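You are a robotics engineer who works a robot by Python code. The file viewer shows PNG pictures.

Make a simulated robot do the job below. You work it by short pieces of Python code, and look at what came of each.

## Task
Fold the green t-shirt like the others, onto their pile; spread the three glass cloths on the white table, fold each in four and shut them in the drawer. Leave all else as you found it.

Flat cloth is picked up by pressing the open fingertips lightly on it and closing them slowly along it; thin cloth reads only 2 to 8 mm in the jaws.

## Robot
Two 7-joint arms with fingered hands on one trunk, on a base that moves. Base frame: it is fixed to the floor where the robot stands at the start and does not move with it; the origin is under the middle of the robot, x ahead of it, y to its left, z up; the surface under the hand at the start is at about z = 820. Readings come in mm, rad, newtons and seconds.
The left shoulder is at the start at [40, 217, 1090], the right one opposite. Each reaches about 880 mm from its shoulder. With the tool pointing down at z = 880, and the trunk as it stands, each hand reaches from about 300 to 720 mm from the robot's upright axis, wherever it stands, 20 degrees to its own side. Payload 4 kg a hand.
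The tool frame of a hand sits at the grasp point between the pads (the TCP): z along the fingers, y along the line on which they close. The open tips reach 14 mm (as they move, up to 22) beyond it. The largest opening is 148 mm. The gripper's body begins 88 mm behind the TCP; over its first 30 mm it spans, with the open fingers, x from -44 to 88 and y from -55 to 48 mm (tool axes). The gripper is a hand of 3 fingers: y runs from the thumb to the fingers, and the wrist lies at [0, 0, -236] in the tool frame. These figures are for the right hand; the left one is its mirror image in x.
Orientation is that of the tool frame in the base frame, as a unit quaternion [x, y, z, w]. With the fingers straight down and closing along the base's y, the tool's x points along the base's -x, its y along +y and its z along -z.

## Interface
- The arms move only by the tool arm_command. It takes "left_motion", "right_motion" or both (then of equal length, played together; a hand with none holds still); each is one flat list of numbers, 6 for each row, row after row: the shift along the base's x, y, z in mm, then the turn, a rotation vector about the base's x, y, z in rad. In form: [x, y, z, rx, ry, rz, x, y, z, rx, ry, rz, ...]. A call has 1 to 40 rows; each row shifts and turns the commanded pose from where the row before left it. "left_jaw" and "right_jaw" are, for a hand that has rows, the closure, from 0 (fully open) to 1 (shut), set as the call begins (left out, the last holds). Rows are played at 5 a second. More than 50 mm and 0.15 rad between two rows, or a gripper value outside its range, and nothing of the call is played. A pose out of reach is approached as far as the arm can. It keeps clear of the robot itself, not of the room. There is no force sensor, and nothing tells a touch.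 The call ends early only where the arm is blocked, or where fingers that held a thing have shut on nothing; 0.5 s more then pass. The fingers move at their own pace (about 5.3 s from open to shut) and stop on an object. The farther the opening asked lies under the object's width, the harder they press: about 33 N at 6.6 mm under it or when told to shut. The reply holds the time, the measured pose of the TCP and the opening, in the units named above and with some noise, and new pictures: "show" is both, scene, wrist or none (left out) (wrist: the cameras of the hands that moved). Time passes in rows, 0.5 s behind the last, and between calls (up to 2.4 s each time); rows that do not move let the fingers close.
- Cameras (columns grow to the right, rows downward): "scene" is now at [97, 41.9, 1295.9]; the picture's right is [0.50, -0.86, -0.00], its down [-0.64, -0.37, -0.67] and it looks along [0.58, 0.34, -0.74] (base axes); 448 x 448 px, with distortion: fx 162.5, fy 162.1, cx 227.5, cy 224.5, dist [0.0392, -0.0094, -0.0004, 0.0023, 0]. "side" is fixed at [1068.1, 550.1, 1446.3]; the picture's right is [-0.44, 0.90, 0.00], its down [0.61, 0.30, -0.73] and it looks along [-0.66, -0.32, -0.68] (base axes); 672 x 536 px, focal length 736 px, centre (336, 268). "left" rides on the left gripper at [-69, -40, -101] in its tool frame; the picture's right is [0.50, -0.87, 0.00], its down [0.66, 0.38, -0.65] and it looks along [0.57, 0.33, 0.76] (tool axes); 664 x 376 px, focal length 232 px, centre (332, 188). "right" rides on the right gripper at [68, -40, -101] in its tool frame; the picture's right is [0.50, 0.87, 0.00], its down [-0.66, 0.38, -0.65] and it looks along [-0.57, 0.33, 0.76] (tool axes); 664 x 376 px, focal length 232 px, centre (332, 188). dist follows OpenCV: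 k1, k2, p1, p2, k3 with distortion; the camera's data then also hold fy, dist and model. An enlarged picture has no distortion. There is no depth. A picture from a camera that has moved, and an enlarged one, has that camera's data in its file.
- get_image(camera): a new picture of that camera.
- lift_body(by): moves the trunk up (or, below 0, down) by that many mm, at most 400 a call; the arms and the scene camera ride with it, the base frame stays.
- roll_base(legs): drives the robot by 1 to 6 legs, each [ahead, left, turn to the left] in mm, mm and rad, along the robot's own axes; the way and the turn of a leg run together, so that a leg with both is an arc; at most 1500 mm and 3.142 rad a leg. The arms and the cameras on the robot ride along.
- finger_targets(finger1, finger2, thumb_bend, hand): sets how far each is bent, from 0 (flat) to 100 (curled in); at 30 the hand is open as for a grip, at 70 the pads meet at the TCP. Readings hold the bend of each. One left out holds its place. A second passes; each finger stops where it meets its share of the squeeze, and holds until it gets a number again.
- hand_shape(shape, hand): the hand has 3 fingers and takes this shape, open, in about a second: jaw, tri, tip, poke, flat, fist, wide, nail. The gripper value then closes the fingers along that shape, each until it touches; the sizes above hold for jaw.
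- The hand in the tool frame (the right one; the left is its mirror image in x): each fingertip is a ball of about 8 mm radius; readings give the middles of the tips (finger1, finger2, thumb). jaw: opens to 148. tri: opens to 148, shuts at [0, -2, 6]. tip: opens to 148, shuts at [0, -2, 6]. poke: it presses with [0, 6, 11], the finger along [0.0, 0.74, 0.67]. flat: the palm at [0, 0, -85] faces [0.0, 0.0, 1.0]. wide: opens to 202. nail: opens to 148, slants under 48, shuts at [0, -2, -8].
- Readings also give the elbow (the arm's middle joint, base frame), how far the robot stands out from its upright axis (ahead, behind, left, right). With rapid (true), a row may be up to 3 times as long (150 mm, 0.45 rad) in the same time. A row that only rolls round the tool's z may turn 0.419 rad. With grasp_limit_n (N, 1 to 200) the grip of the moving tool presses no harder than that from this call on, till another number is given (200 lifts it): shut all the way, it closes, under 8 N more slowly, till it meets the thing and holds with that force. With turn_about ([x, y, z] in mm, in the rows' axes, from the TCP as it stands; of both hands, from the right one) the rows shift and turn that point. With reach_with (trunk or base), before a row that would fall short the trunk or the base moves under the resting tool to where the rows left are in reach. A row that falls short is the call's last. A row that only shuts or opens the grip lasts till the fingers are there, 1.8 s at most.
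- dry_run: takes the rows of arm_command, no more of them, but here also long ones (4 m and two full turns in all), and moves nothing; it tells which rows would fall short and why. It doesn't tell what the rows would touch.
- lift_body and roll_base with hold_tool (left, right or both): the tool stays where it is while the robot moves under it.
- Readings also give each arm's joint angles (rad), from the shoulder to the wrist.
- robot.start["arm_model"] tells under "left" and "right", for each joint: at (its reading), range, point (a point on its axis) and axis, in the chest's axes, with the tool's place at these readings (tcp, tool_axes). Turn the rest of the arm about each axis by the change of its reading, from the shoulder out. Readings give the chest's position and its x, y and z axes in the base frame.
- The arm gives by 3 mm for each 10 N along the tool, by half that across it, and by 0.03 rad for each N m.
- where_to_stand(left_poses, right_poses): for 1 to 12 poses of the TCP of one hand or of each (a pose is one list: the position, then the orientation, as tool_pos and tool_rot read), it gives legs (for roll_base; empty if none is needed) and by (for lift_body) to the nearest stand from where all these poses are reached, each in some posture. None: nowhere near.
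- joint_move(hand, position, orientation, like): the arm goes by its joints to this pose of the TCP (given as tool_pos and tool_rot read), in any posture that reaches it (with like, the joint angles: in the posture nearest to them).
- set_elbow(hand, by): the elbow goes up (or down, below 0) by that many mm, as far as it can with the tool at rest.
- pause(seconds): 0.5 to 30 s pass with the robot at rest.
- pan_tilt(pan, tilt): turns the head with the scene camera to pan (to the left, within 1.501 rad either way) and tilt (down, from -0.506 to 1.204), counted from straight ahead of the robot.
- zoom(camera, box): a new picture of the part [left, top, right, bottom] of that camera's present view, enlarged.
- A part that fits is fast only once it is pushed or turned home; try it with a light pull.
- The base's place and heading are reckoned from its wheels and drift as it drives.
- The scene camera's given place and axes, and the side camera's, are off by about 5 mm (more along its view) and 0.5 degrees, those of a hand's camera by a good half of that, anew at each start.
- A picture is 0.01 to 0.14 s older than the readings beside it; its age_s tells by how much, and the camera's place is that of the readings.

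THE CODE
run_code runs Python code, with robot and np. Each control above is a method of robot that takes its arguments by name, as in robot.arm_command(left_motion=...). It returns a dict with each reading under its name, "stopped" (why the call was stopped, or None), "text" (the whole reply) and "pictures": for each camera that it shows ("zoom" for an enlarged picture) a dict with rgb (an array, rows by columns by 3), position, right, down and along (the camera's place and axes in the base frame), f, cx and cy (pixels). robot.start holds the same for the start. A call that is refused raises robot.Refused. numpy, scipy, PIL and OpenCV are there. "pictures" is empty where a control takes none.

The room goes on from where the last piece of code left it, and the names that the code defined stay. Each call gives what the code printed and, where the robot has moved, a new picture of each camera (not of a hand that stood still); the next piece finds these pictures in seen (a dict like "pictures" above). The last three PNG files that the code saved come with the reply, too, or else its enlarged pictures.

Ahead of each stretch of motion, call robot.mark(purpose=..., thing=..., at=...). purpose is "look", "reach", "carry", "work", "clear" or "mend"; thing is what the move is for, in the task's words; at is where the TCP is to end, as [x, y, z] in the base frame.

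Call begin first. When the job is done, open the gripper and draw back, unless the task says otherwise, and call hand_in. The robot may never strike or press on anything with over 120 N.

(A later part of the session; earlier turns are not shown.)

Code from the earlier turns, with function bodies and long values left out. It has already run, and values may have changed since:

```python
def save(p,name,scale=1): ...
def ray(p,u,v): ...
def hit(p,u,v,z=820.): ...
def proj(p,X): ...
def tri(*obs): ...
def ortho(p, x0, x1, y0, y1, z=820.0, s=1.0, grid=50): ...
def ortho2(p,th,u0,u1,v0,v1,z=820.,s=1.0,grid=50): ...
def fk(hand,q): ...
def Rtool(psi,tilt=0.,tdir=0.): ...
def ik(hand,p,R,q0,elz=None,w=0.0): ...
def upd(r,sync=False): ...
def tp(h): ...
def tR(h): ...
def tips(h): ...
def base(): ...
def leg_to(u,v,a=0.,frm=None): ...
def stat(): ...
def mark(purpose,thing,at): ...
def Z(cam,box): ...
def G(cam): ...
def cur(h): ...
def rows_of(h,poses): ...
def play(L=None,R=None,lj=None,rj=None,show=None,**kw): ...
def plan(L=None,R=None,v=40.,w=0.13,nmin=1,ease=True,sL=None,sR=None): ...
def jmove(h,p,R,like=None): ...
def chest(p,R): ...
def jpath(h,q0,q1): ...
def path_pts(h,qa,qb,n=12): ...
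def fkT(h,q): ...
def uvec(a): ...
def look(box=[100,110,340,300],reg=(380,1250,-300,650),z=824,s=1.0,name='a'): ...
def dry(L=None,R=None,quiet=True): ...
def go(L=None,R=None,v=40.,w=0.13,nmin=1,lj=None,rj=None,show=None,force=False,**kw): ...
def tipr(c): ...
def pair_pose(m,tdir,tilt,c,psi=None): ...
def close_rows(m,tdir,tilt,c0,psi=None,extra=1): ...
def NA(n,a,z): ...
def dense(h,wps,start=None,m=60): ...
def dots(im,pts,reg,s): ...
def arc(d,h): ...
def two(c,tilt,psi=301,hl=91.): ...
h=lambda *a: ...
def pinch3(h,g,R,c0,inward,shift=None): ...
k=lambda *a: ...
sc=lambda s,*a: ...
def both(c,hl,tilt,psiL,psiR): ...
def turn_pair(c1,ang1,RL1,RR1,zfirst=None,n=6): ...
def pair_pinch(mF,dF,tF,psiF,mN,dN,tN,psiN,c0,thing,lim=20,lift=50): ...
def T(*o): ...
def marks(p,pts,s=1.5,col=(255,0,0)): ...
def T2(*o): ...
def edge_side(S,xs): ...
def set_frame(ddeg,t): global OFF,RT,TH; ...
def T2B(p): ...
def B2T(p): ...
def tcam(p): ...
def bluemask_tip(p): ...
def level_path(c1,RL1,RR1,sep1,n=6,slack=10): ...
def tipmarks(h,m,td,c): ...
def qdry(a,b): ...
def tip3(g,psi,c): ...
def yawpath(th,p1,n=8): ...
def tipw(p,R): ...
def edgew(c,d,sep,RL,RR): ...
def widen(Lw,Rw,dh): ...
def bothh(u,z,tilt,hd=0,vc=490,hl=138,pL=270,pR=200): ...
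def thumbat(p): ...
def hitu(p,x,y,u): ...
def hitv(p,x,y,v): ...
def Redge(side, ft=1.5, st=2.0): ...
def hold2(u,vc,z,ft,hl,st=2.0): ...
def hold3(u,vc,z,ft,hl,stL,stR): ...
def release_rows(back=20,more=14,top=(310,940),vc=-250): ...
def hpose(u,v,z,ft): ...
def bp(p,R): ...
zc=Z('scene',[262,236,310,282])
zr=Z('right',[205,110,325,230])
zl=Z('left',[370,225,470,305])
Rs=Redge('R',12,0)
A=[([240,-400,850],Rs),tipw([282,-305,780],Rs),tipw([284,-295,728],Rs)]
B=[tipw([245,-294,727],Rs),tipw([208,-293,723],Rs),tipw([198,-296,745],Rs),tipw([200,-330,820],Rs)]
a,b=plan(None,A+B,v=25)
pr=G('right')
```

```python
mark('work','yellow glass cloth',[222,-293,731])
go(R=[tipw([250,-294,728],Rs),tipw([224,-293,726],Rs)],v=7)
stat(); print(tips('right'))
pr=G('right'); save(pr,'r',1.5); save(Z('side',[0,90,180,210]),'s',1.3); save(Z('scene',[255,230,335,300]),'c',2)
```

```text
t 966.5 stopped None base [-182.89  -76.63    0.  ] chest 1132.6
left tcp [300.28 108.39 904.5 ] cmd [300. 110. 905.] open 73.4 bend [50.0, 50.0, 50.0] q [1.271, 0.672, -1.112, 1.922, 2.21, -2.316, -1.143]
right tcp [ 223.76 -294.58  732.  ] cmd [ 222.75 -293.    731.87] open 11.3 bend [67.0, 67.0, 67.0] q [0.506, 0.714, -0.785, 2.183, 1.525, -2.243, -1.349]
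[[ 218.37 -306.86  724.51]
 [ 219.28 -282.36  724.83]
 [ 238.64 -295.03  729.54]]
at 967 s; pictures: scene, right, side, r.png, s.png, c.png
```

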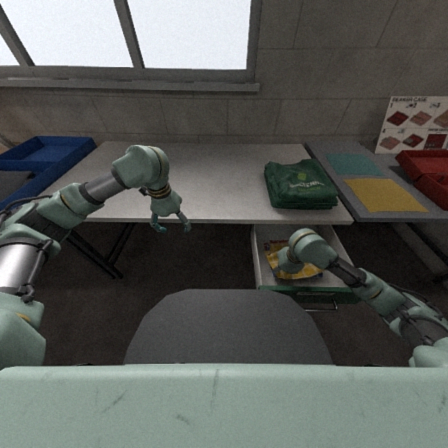

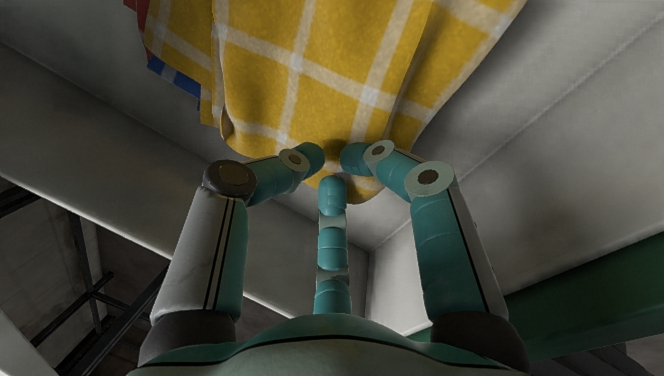

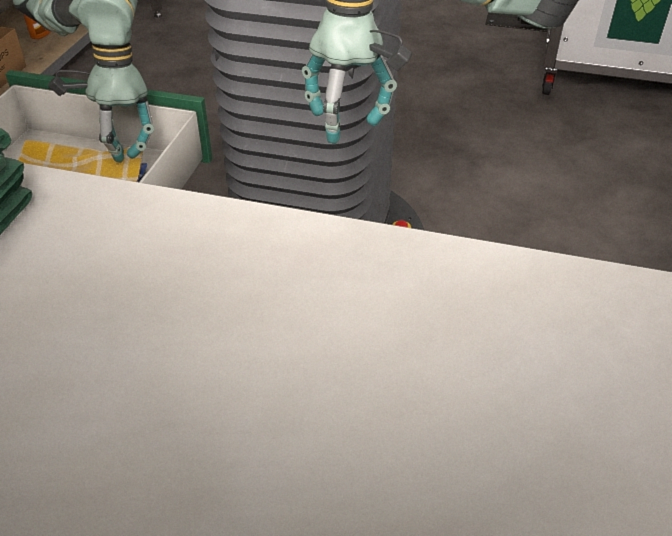

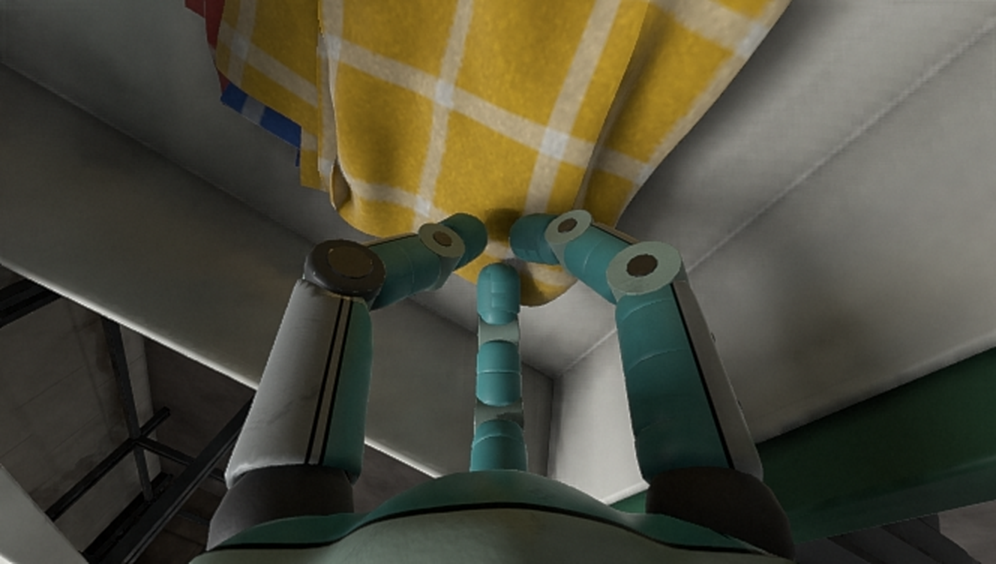

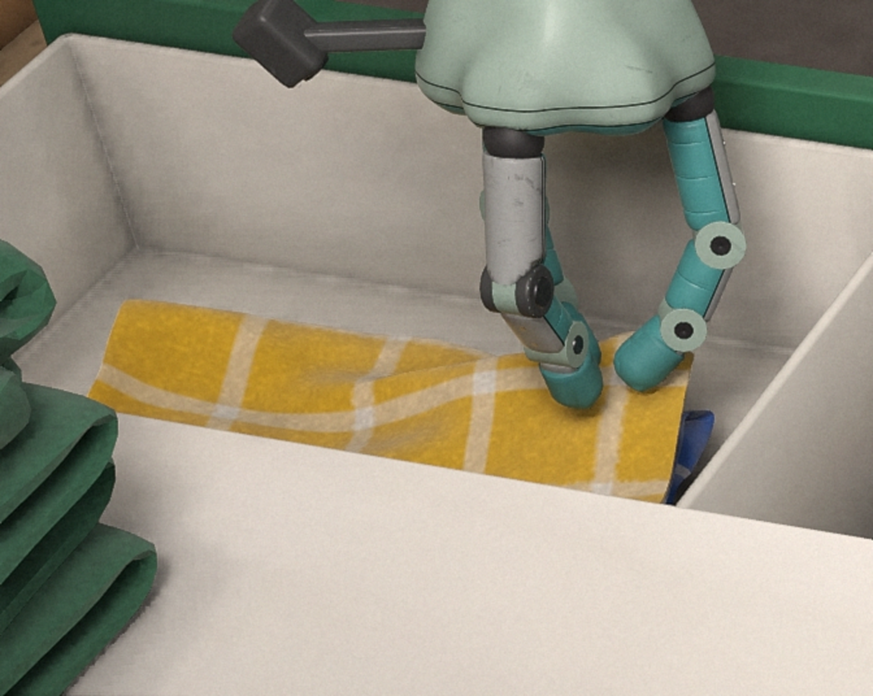

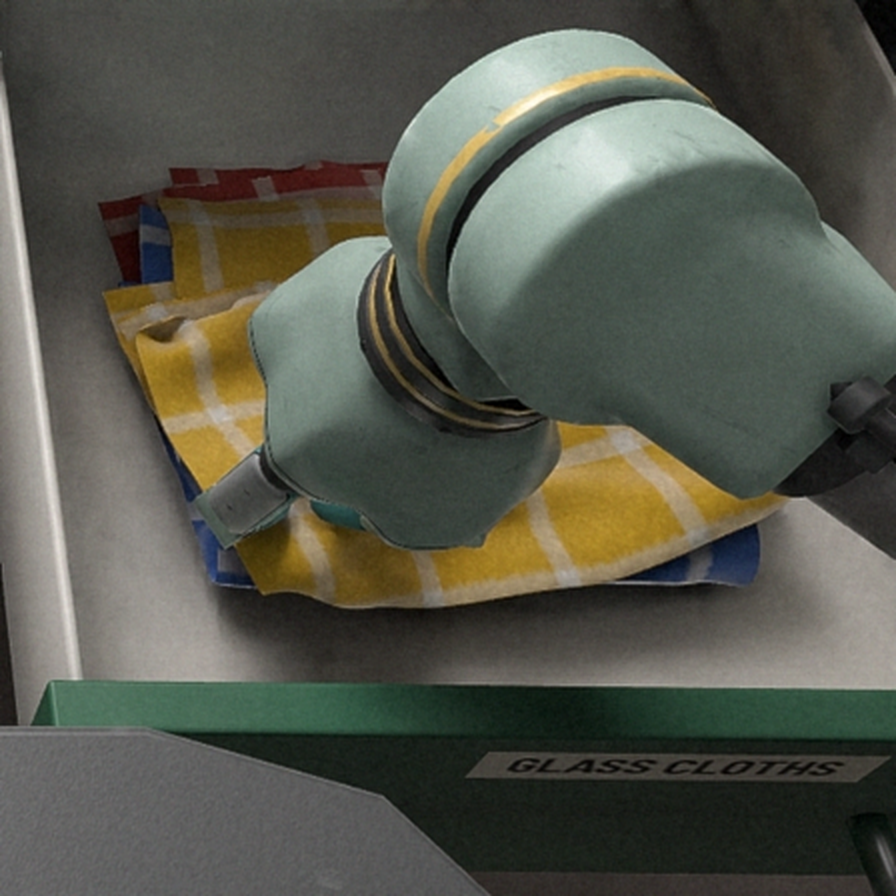

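```python
mark('clear','yellow glass cloth',[223,-294,897])
upd(robot.lift_body(by=165),True); stat()
pc=Z('scene',[235,225,355,325]); save(pc,'c',2)
pr=G('right'); save(pr,'r',1.5); save(Z('side',[0,90,180,210]),'s',1.3)
```

```text
t 969.3 stopped None base [-182.89  -76.63    0.  ] chest 1297.9
left tcp [ 300.5   108.46 1069.7 ] cmd [ 300.5   108.46 1069.7 ] open 73.4 bend [50.0, 50.0, 50.0] q [1.26, 0.668, -1.1, 1.923, 2.217, -2.334, -1.133]
right tcp [ 223.83 -294.19  896.8 ] cmd [ 223.83 -294.19  896.8 ] open 11.3 bend [67.0, 67.0, 67.0] q [0.503, 0.71, -0.782, 2.185, 1.527, -2.246, -1.347]
at 969 s; pictures: scene, right, left, side, c.png, r.png, s.png
```

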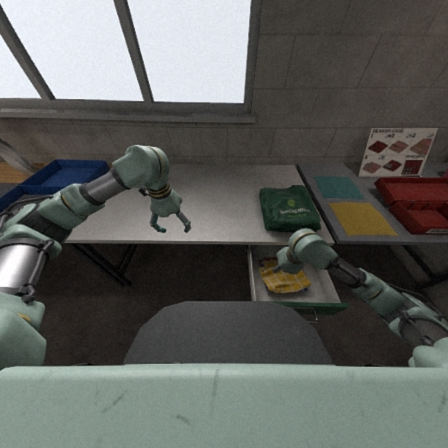

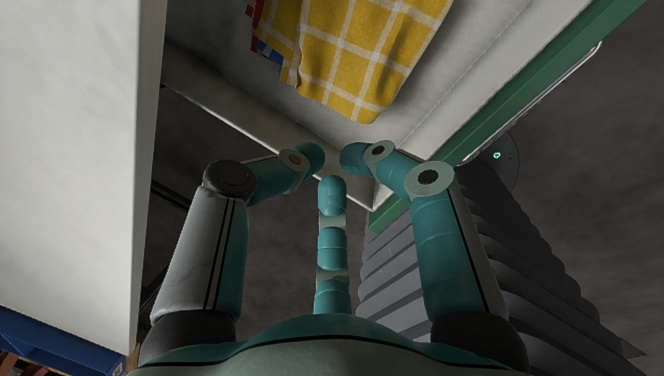

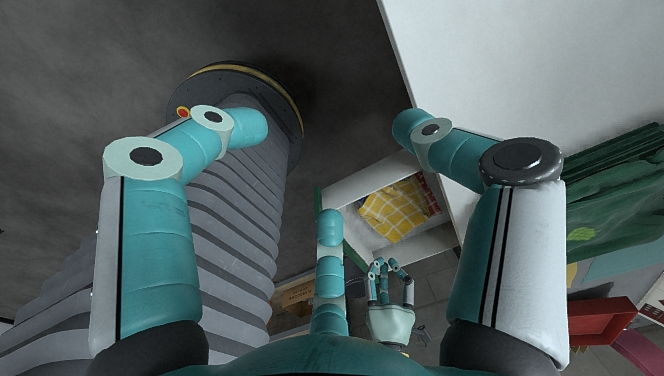

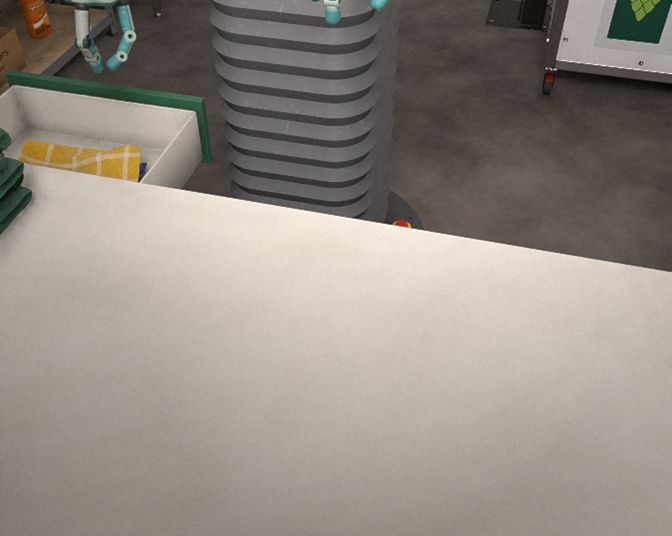

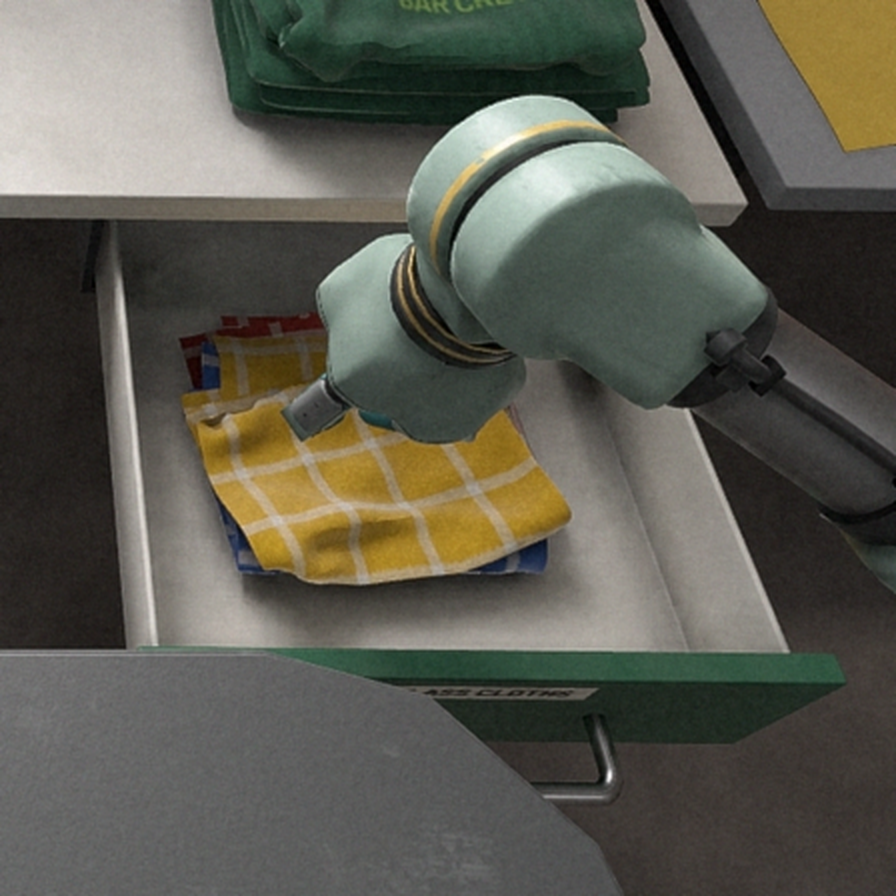

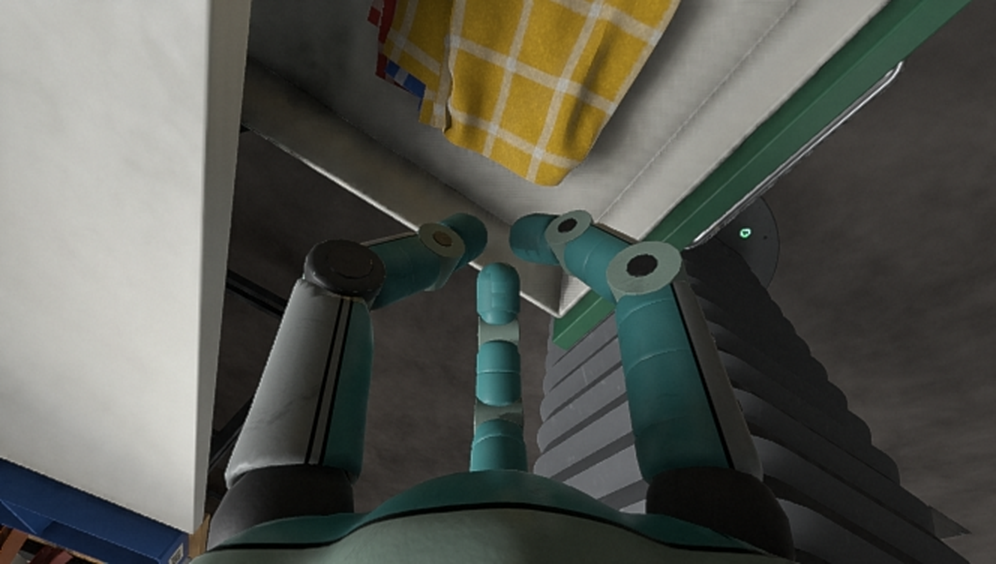

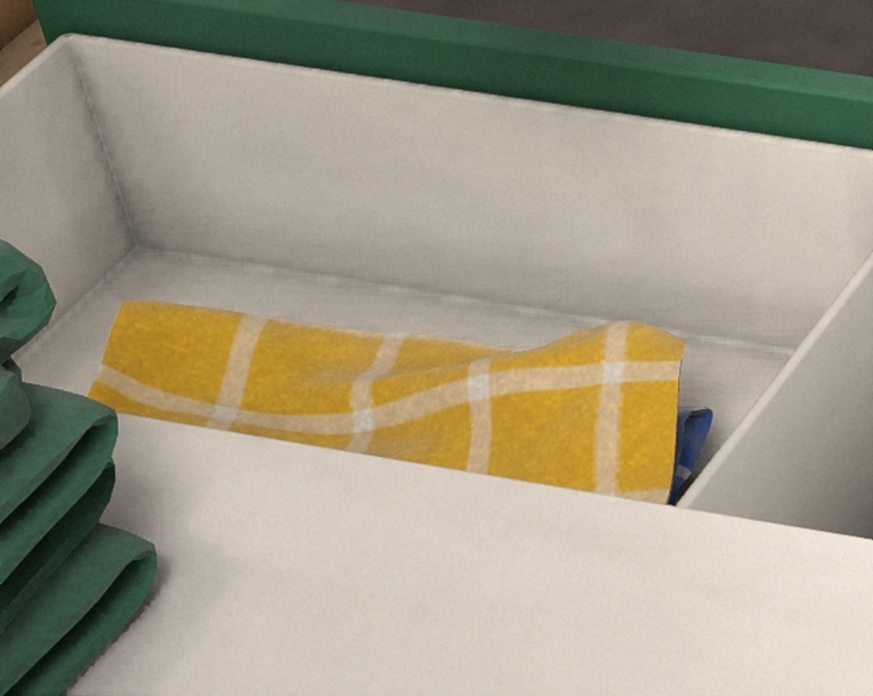

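```python
zc=Z('scene',[252,250,318,302]); zr=Z('right',[230,0,470,135]); zl=Z('left',[345,160,455,255])
ims=[ortho(p,150,420,-520,-210,z=700,s=2.0) for p in (zc,zr,zl)]
save(np.concatenate(ims,1),'o'); save(zl,'l',1.6); save(zr,'r',1.6)
```

```text
at 969 s; pictures: o.png, l.png, r.png
```

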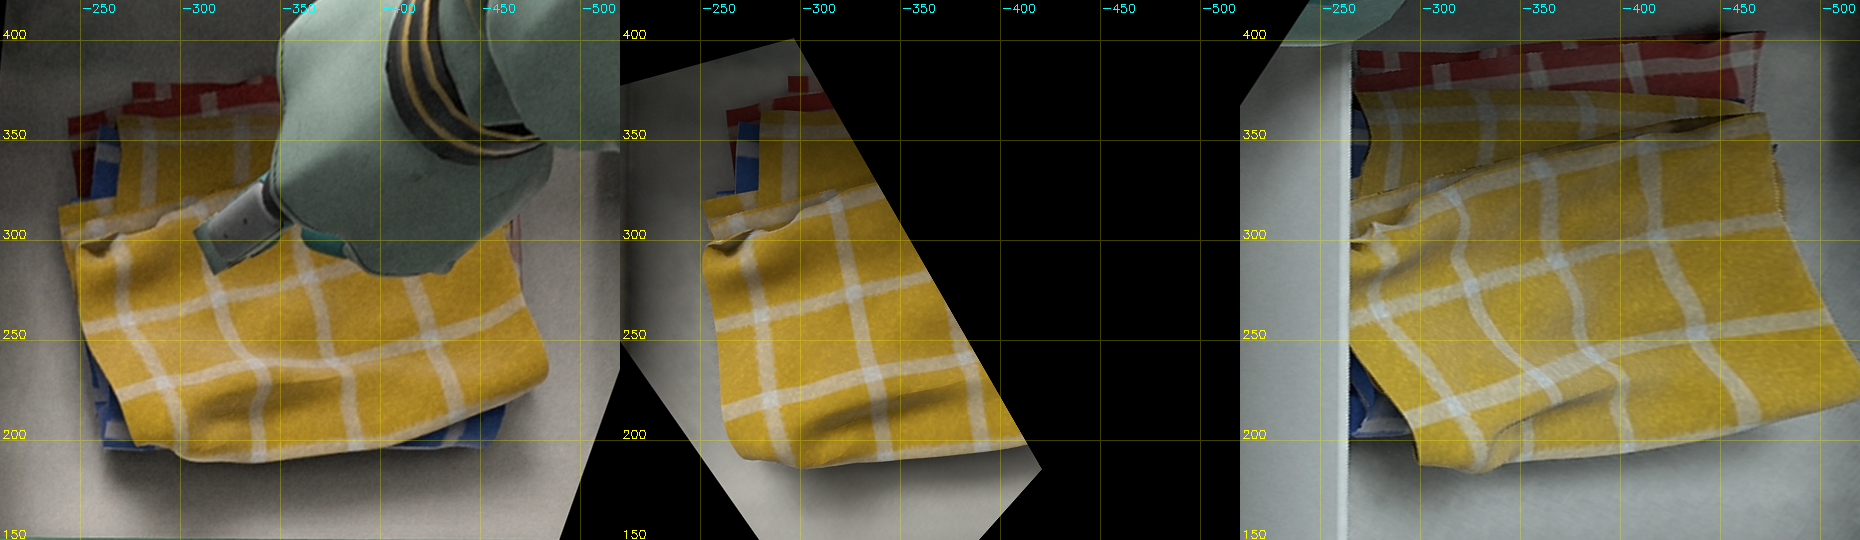

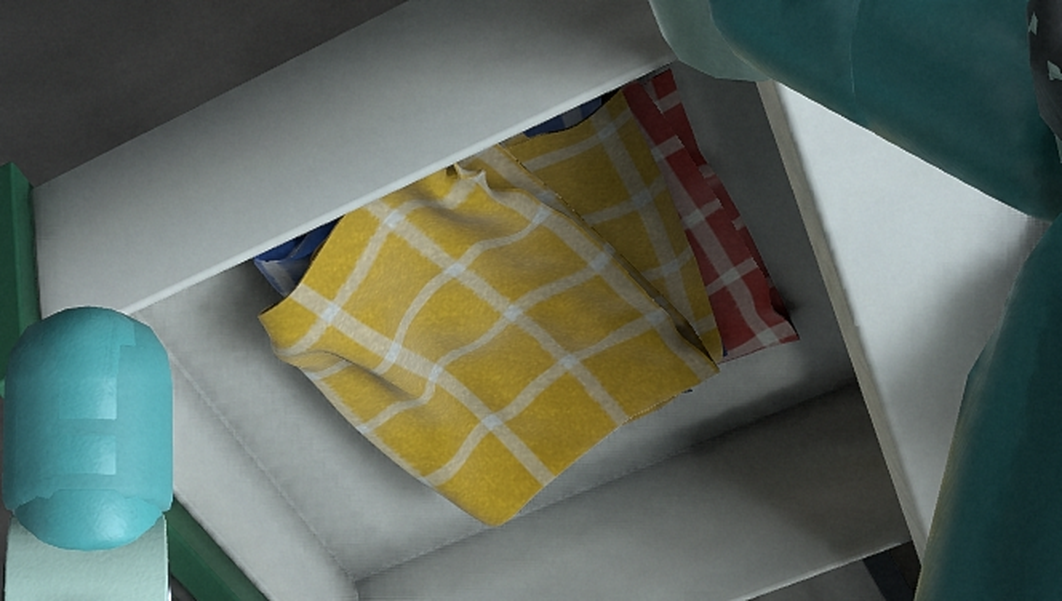

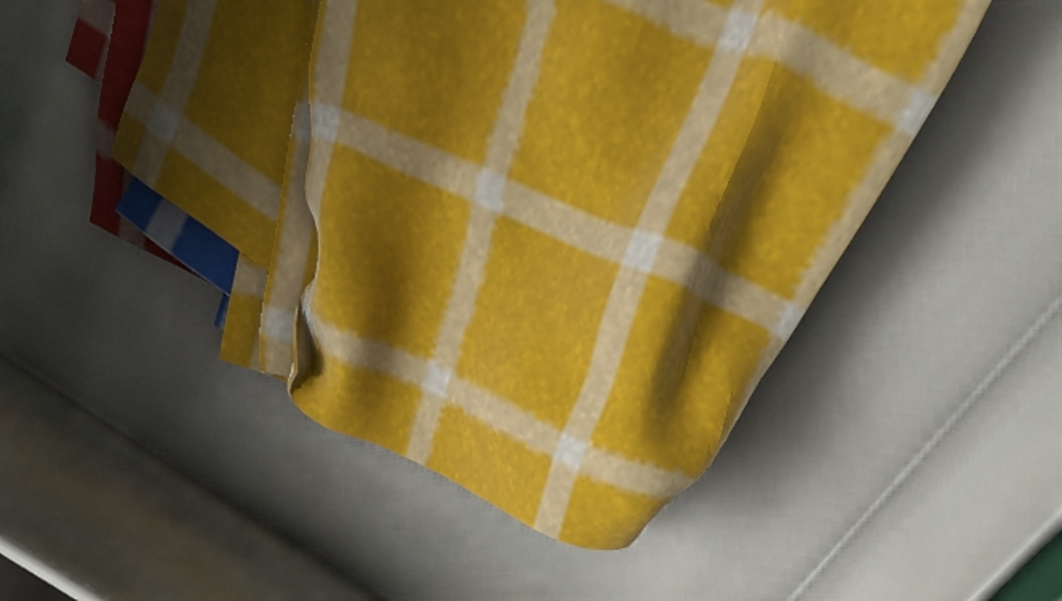

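```python
zr=Z('right',[240,30,350,115]); save(zr,'r',1.8)
zc=Z('scene',[256,260,286,290]); save(zc,'c',2)
zl=Z('left',[380,165,430,205]); save(zl,'l',1.6)
```

```text
at 969 s; pictures: r.png, c.png, l.png
```

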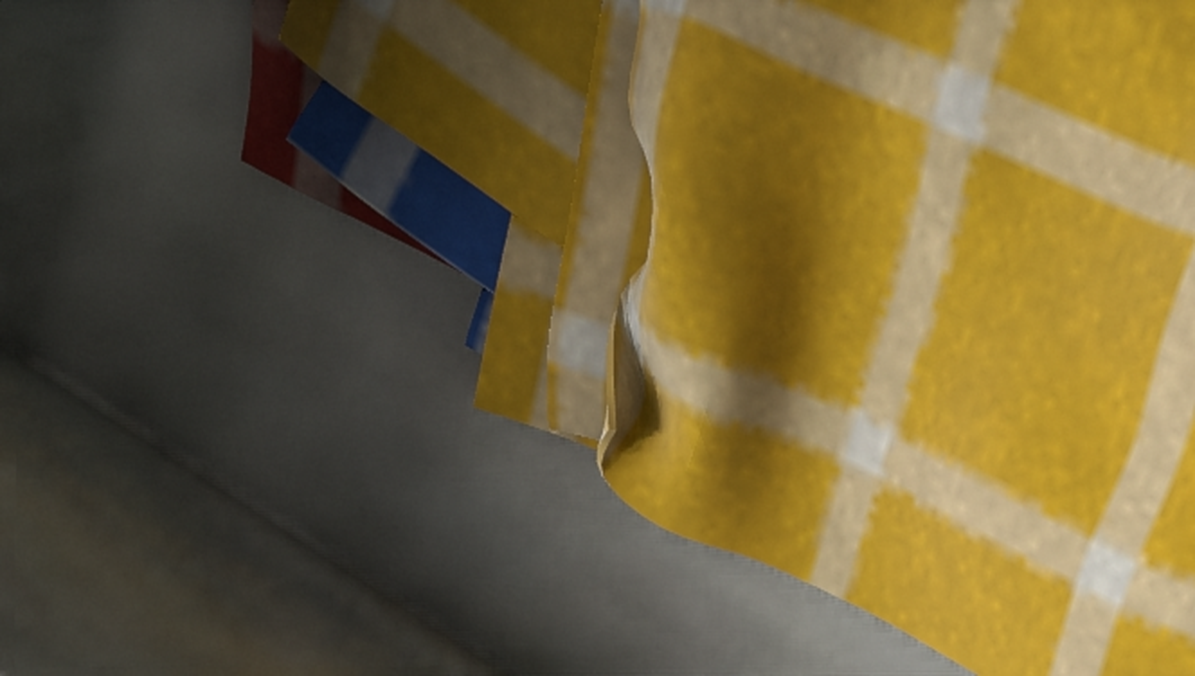

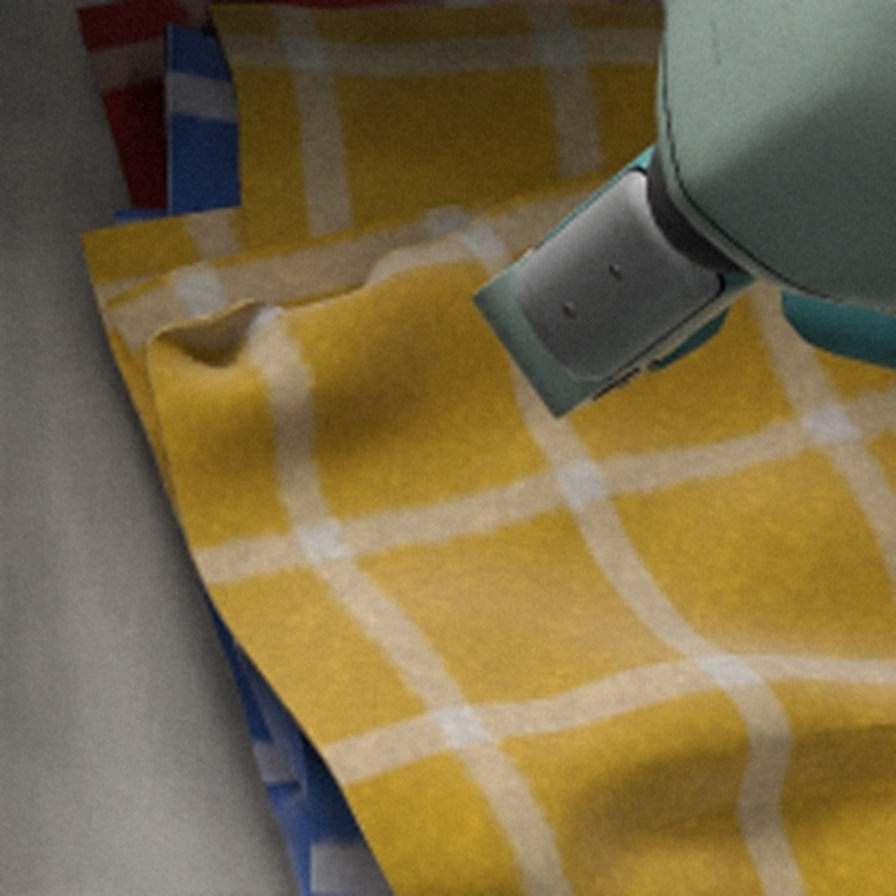

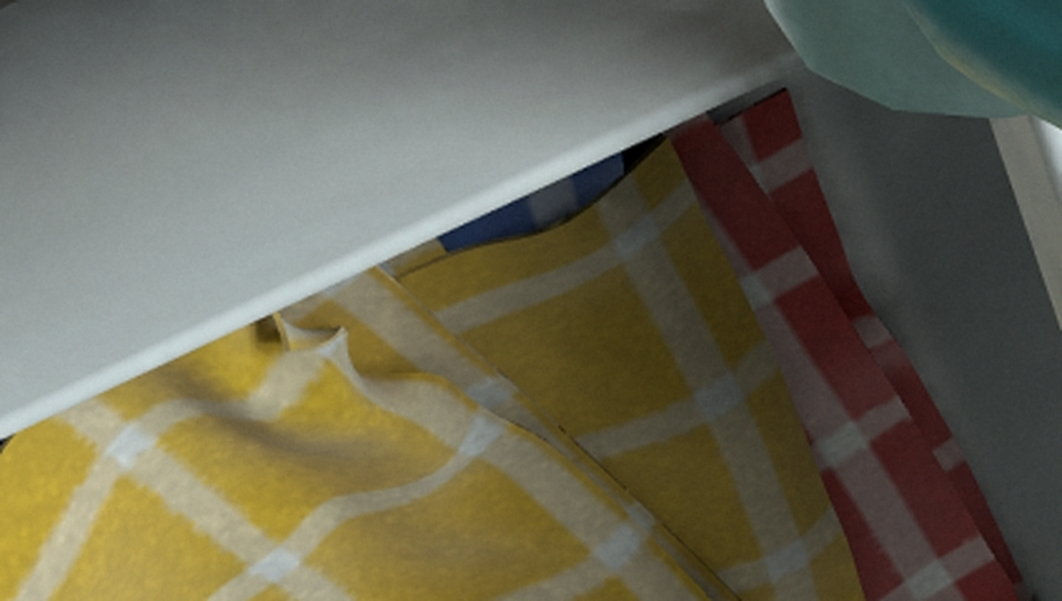

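```python
C=lambda x,y:(zc,2,x,y); Rr=lambda x,y:(zr,1.8,x,y); Ll=lambda x,y:(zl,1.6,x,y)
for n,o in [('A',(C(323,540),Rr(868,447),Ll(127,445))),('B',(C(583,482),Rr(962,100),Ll(275,567))),('curl',(C(262,318),Rr(630,305),Ll(338,340))),
 ('3rd x',(C(198,292),Rr(578,345))),('3rd x2',(C(445,222),Ll(490,392))),('top x edge',(C(478,240),Ll(482,435))),
 ('2nd corner',(C(212,8),Rr(280,38),Ll(668,135))),('bottom corner',(C(82,236),Rr(476,407))),('3rd corner',(C(106,305),Rr(549,428))),('top corner',(C(150,340),Rr(600,468))),('nose x',(C(465,725),Rr(1105,572)))]:
    print(n,T2(*o))
print('A rl',T2(Rr(868,447),Ll(127,445)),'B rl',T2(Rr(962,100),Ll(275,567)),'curl rl',T2(Rr(630,305),Ll(338,340)),T2(Rr(280,38),Ll(668,135)))
```

```text
A (array([ 263.2, -277.7,  697.6]), [3.9, 1.9, 2.9])
B (array([ 274.8, -324.6,  696.8]), [4.4, 2.0, 3.3])
curl (array([ 305.2, -274.7,  697.3]), [5.6, 2.2, 4.6])
3rd x (array([ 313.3, -262.2,  682.9]), [0.9, 0.9])
3rd x2 (array([ 324.8, -307. ,  696. ]), [3.4, 3.4])
top x edge (array([ 319.6, -311.3,  700.6]), [3.9, 3.9])
2nd corner (array([ 372.4, -275.6,  685.3]), [4.2, 1.8, 4.4])
bottom corner (array([ 325.1, -243.1,  680.7]), [0.9, 0.9])
3rd corner (array([ 313.1, -246.3,  678.3]), [0.7, 0.7])
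top corner (array([ 300. , -250.4,  692.1]), [0.7, 0.7])
nose x (array([ 222.7, -288.3,  715.5]), [1.1, 1.1])
A rl (array([ 263.5, -280. ,  698.7]), [1.0, 1.0]) B rl (array([ 275.3, -326.9,  698.2]), [1.1, 1.1]) curl rl (array([ 305.8, -277.7,  699.3]), [1.7, 1.7]) (array([ 372.9, -277.7,  686.7]), [2.5, 2.5])
at 969 s; pictures: none, as the robot has not moved
```

```python
Rp=Redge('R',0,-3)
A=[([255,-290,830],Redge('R',6,0)),([286,-284,760],Rp),([290,-283,724],Rp)]
B=[([290,-283,705],Rp),([300,-283,705],Rp),([338,-288,716],Redge('R',12,0)),([350,-288,716],Redge('R',14,0)),([320,-300,790],Redge('R',14,0))]
a,b=plan(None,A+B,v=25); print(dry(None,b))
mark('mend','yellow glass cloth',[290,-283,706])
go(R=A,v=22,rj=0.68)
stat(); print(tips('right'))
pr=G('right'); save(pr,'r',1.5); zr=Z('right',[220,60,440,260]); save(zr,'zr',1.6); zl=Z('left',[365,160,445,225]); save(zl,'l',1.6)
```

```text
True
t 971.8 stopped None base [-182.89  -76.63    0.  ] chest 1298.7
left tcp [ 300.28  109.   1070.5 ] cmd [ 300.5   108.46 1069.7 ] open 73.4 bend [50.0, 50.0, 50.0] q [1.262, 0.67, -1.1, 1.927, 2.217, -2.334, -1.131]
right tcp [ 289.68 -283.4   724.7 ] cmd [ 290. -283.  724.] open 46.1 bend [57.0, 57.0, 58.0] q [0.536, 0.387, -0.815, 1.314, 1.166, -1.826, -1.97]
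[[ 273.67 -311.24  720.76]
 [ 273.84 -256.17  716.96]
 [ 321.46 -283.51  718.79]]
at 972 s; pictures: scene, right, side, r.png, zr.png, l.png
```

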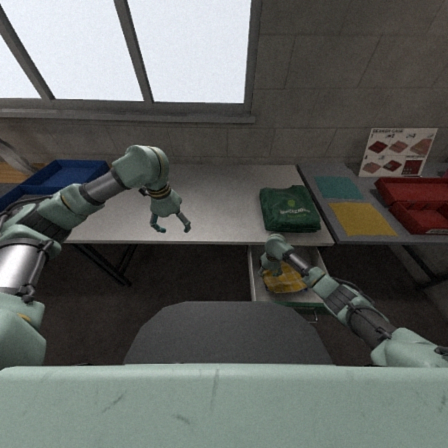

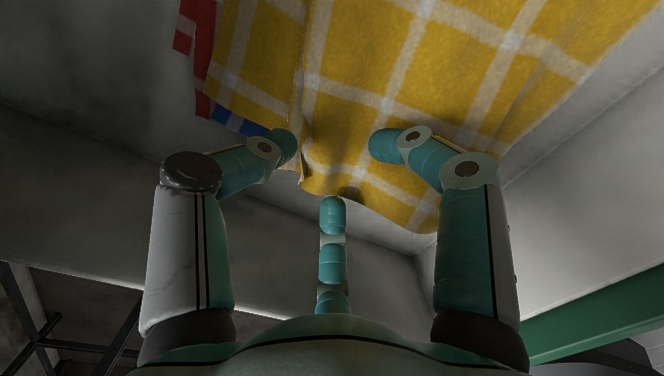

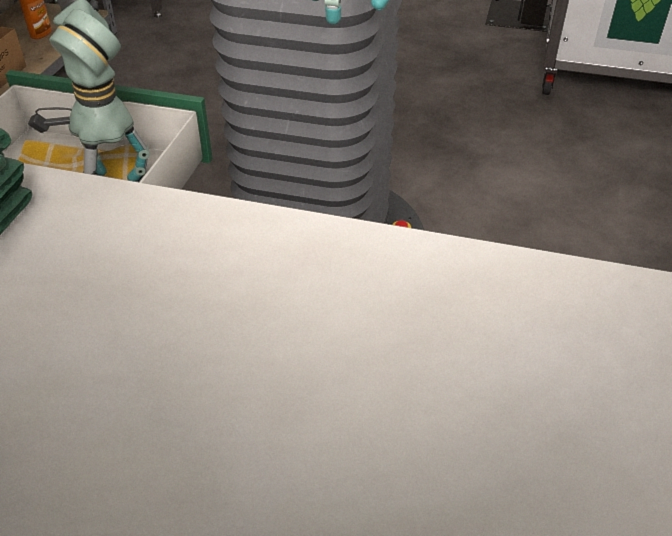

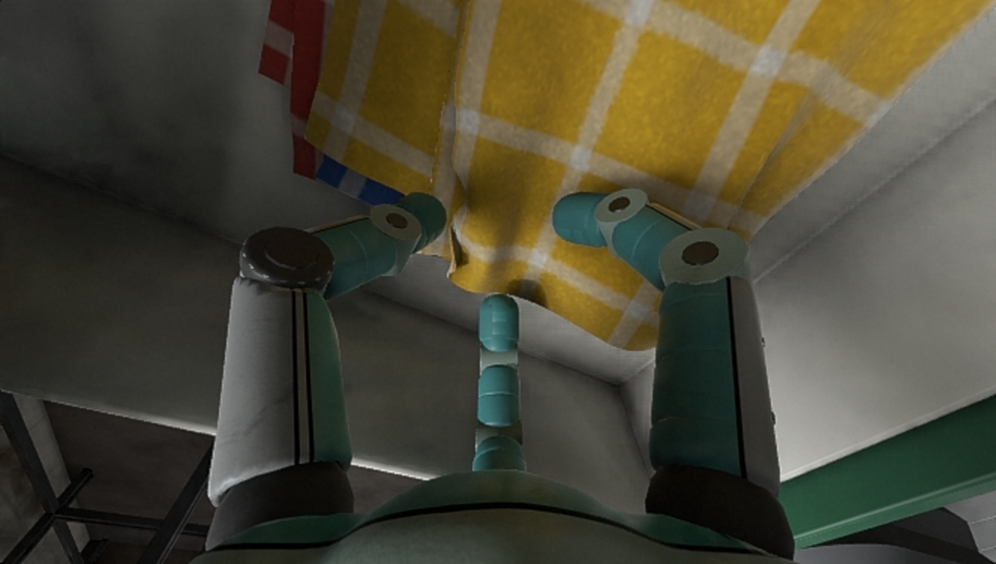

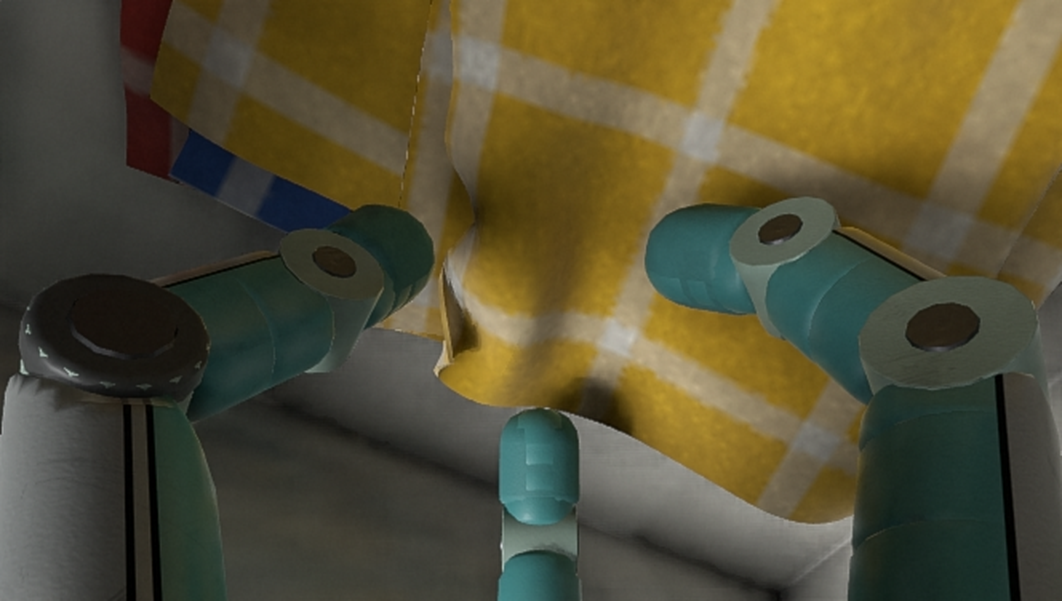

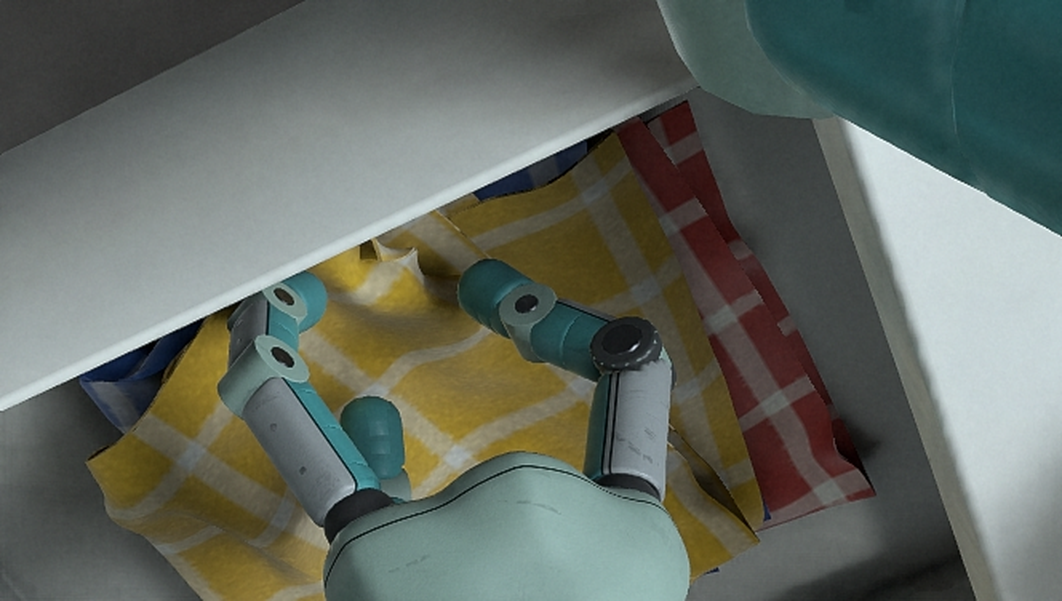

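```python
Rr=lambda x,y:(zr,1.6,x,y); Ll=lambda x,y:(zl,1.6,x,y)
print('B',T2(Rr(700,138),Ll(455,462)))
print('curl',T2(Rr(447,275),Ll(412,255)))
print('2nd x',T2(Rr(225,62),Ll(597,190)))
print('2nd corner',T2(Rr(152,97),Ll(615,133)))
print('3rd edge x2',T2(Rr(420,50),Ll(505,292)))
for z in (688,692,696):
    print(z,[hit(zr,x/1.6,y/1.6,z).round(0) for x,y in [(403,195),(420,50),(383,326),(470,215),(447,150)]])
im=ortho(zr,250,385,-350,-230,z=692,s=6,grid=10); save(im,'o')
```

```text
B (array([ 291.3, -331.2,  733.3]), [0.2, 0.2])
curl (array([ 307. , -277.3,  700.4]), [0.5, 0.5])
2nd x (array([ 361.1, -292.8,  692.1]), [2.3, 2.3])
2nd corner (array([ 372.3, -278.2,  688.3]), [2.4, 2.4])
3rd edge x2 (array([ 327.8, -312.8,  695.6]), [1.4, 1.4])
688 [array([ 321., -283.,  688.]), array([ 329., -311.,  688.]), array([ 312., -251.,  688.]), array([ 306., -286.,  688.]), array([ 317., -296.,  688.])]
692 [array([ 321., -285.,  692.]), array([ 329., -312.,  692.]), array([ 312., -253.,  692.]), array([ 307., -288.,  692.]), array([ 317., -298.,  692.])]
696 [array([ 321., -287.,  696.]), array([ 329., -313.,  696.]), array([ 313., -256.,  696.]), array([ 308., -290.,  696.]), array([ 317., -299.,  696.])]
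at 972 s; pictures: o.png
```

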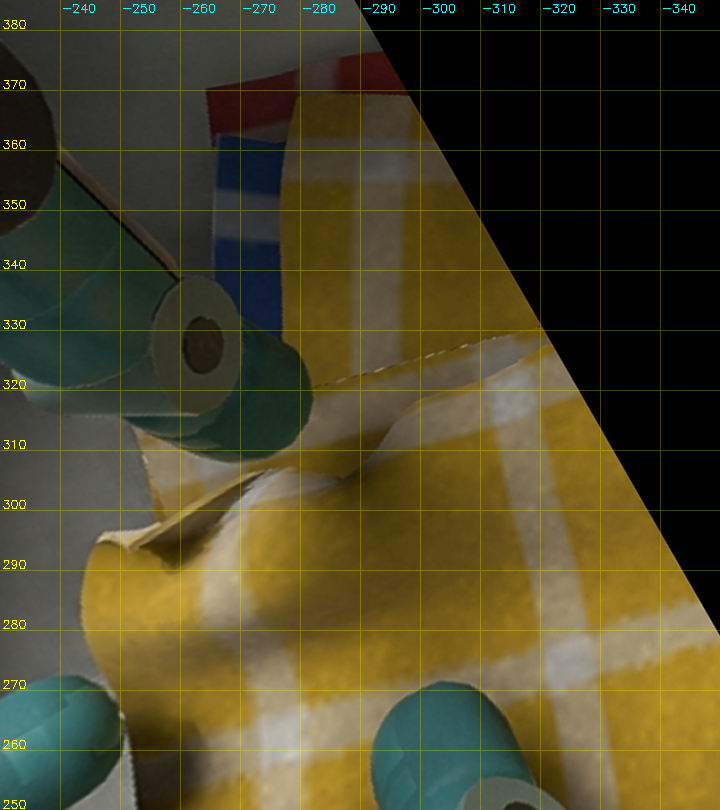

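```python
go(R=[([287,-282.5,706.3],Rp)],v=6)
stat(); print(tips('right'))
save(Z('right',[220,60,440,260]),'z0',1.6)
n=6; p0=np.array([287,-282.5,706.3])
play(None,[(p0+np.array([3,0,0])*(i+1)/n,Rp) for i in range(n)],rj=0.87)
stat(); print(tips('right'))
zr=Z('right',[220,60,440,260]); save(zr,'zr',1.6); zl=Z('left',[365,160,445,225]); save(zl,'l',1.6)
```

```text
t 973.1 stopped None base [-182.89  -76.63    0.  ] chest 1298.7
left tcp [ 300.38  108.98 1070.5 ] cmd [ 300.5   108.46 1069.7 ] open 73.4 bend [50.0, 50.0, 50.0] q [1.262, 0.67, -1.1, 1.927, 2.217, -2.334, -1.131]
right tcp [ 286.87 -282.62  706.8 ] cmd [ 287.  -282.5  706.3] open 46.1 bend [57.0, 57.0, 58.0] q [0.527, 0.372, -0.826, 1.26, 1.122, -1.754, -2.014]
[[ 270.87 -310.45  702.8 ]
 [ 271.05 -255.37  699.07]
 [ 318.66 -282.72  700.94]]
t 975.2 stopped None base [-182.89  -76.63    0.  ] chest 1298.7
left tcp [ 300.38  108.98 1070.5 ] cmd [ 300.5   108.46 1069.7 ] open 73.4 bend [50.0, 50.0, 50.0] q [1.262, 0.67, -1.1, 1.927, 2.217, -2.334, -1.131]
right tcp [ 289.11 -281.98  706.9 ] cmd [ 290.  -282.5  706.3] open 12.0 bend [68.0, 67.0, 67.0] q [0.532, 0.368, -0.827, 1.25, 1.121, -1.751, -2.019]
[[ 283.44 -292.07  702.57]
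 [ 282.05 -270.81  701.37]
 [ 300.2  -281.99  702.47]]
at 975 s; pictures: scene, right, side, z0.png, zr.png, l.png
```

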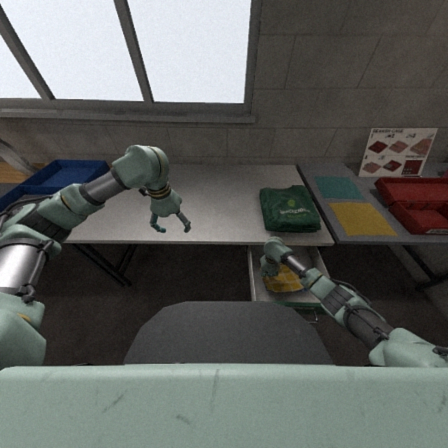

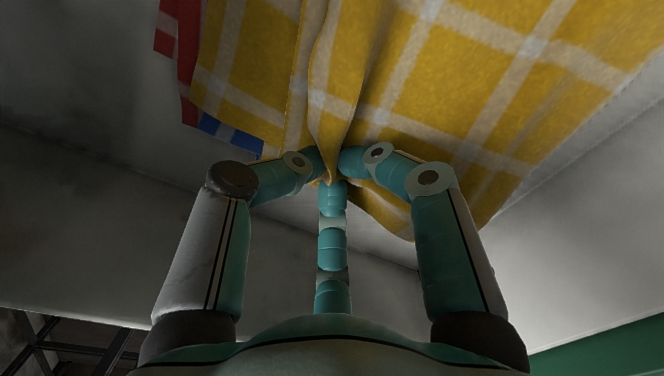

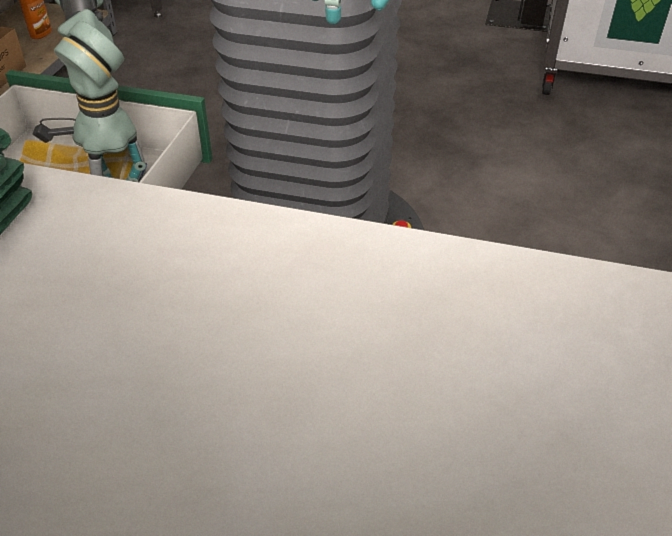

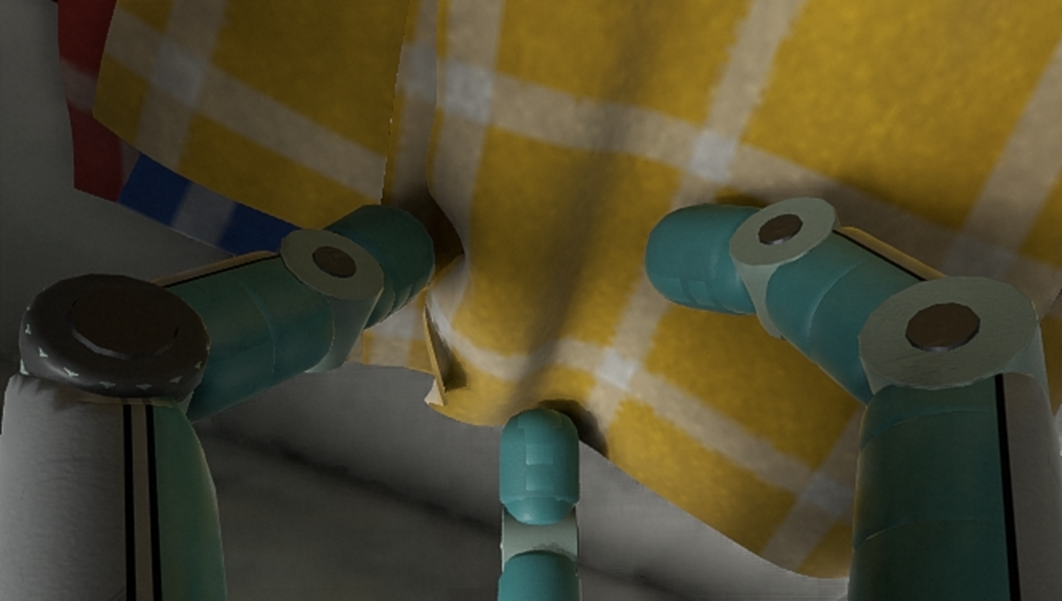

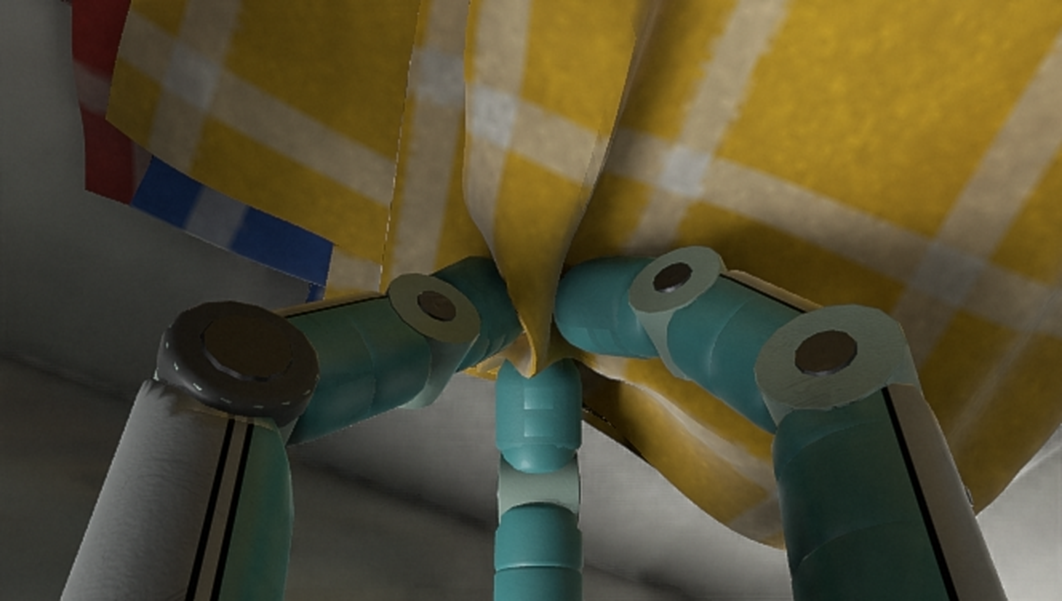

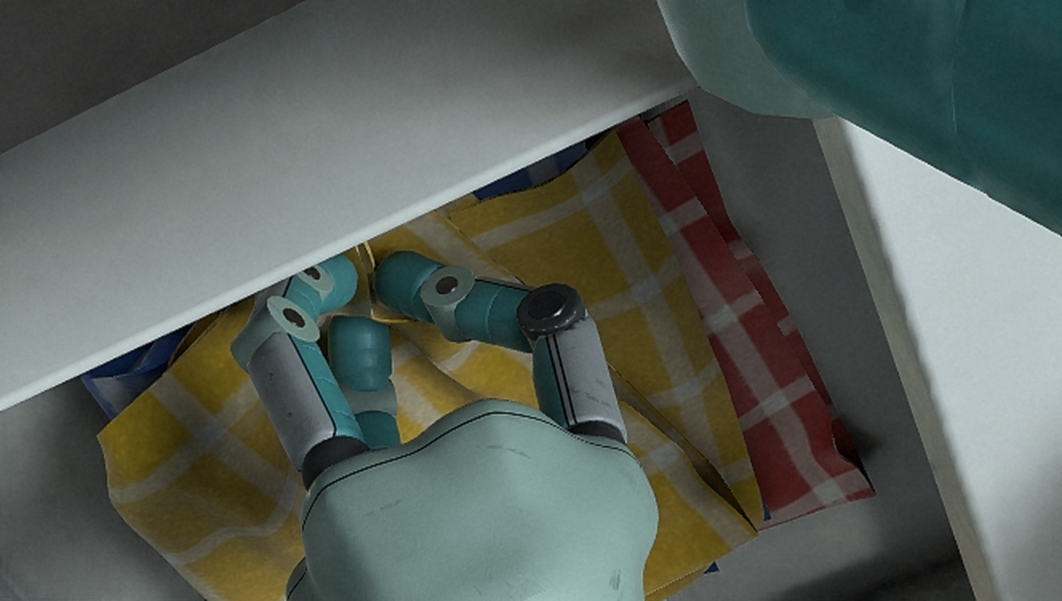

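```python
p0=np.array([290,-282.5,706.3])
rows=[(p0+np.array([0,0,-0.6*(i+1)]),Rp) for i in range(5)]
rows+=[(rows[-1][0]+np.array([3.0*(i+1),0,0]),Rp) for i in range(5)]
play(None,rows,rj=1,grasp_limit_n=18)
stat(); print(tips('right'))
zr=Z('right',[220,60,440,260]); save(zr,'zr',1.6); zl=Z('left',[365,160,445,225]); save(zl,'l',1.6)
save(ortho(zr,250,385,-350,-230,z=692,s=6,grid=10),'o')
```

```text
t 978.1 stopped None base [-182.89  -76.63    0.  ] chest 1298.7
left tcp [ 300.28  109.   1070.5 ] cmd [ 300.5   108.46 1069.7 ] open 73.4 bend [50.0, 50.0, 50.0] q [1.262, 0.67, -1.1, 1.927, 2.217, -2.334, -1.131]
right tcp [ 305.   -282.16  703.6 ] cmd [ 305.  -282.5  703.3] open 10.5 bend [70.0, 70.0, 68.0] q [0.571, 0.339, -0.829, 1.155, 1.108, -1.707, -2.077]
[[ 300.13 -290.72  701.29]
 [ 300.46 -273.78  699.73]
 [ 312.9  -282.37  699.39]]
at 978 s; pictures: scene, right, side, zr.png, l.png, o.png
```

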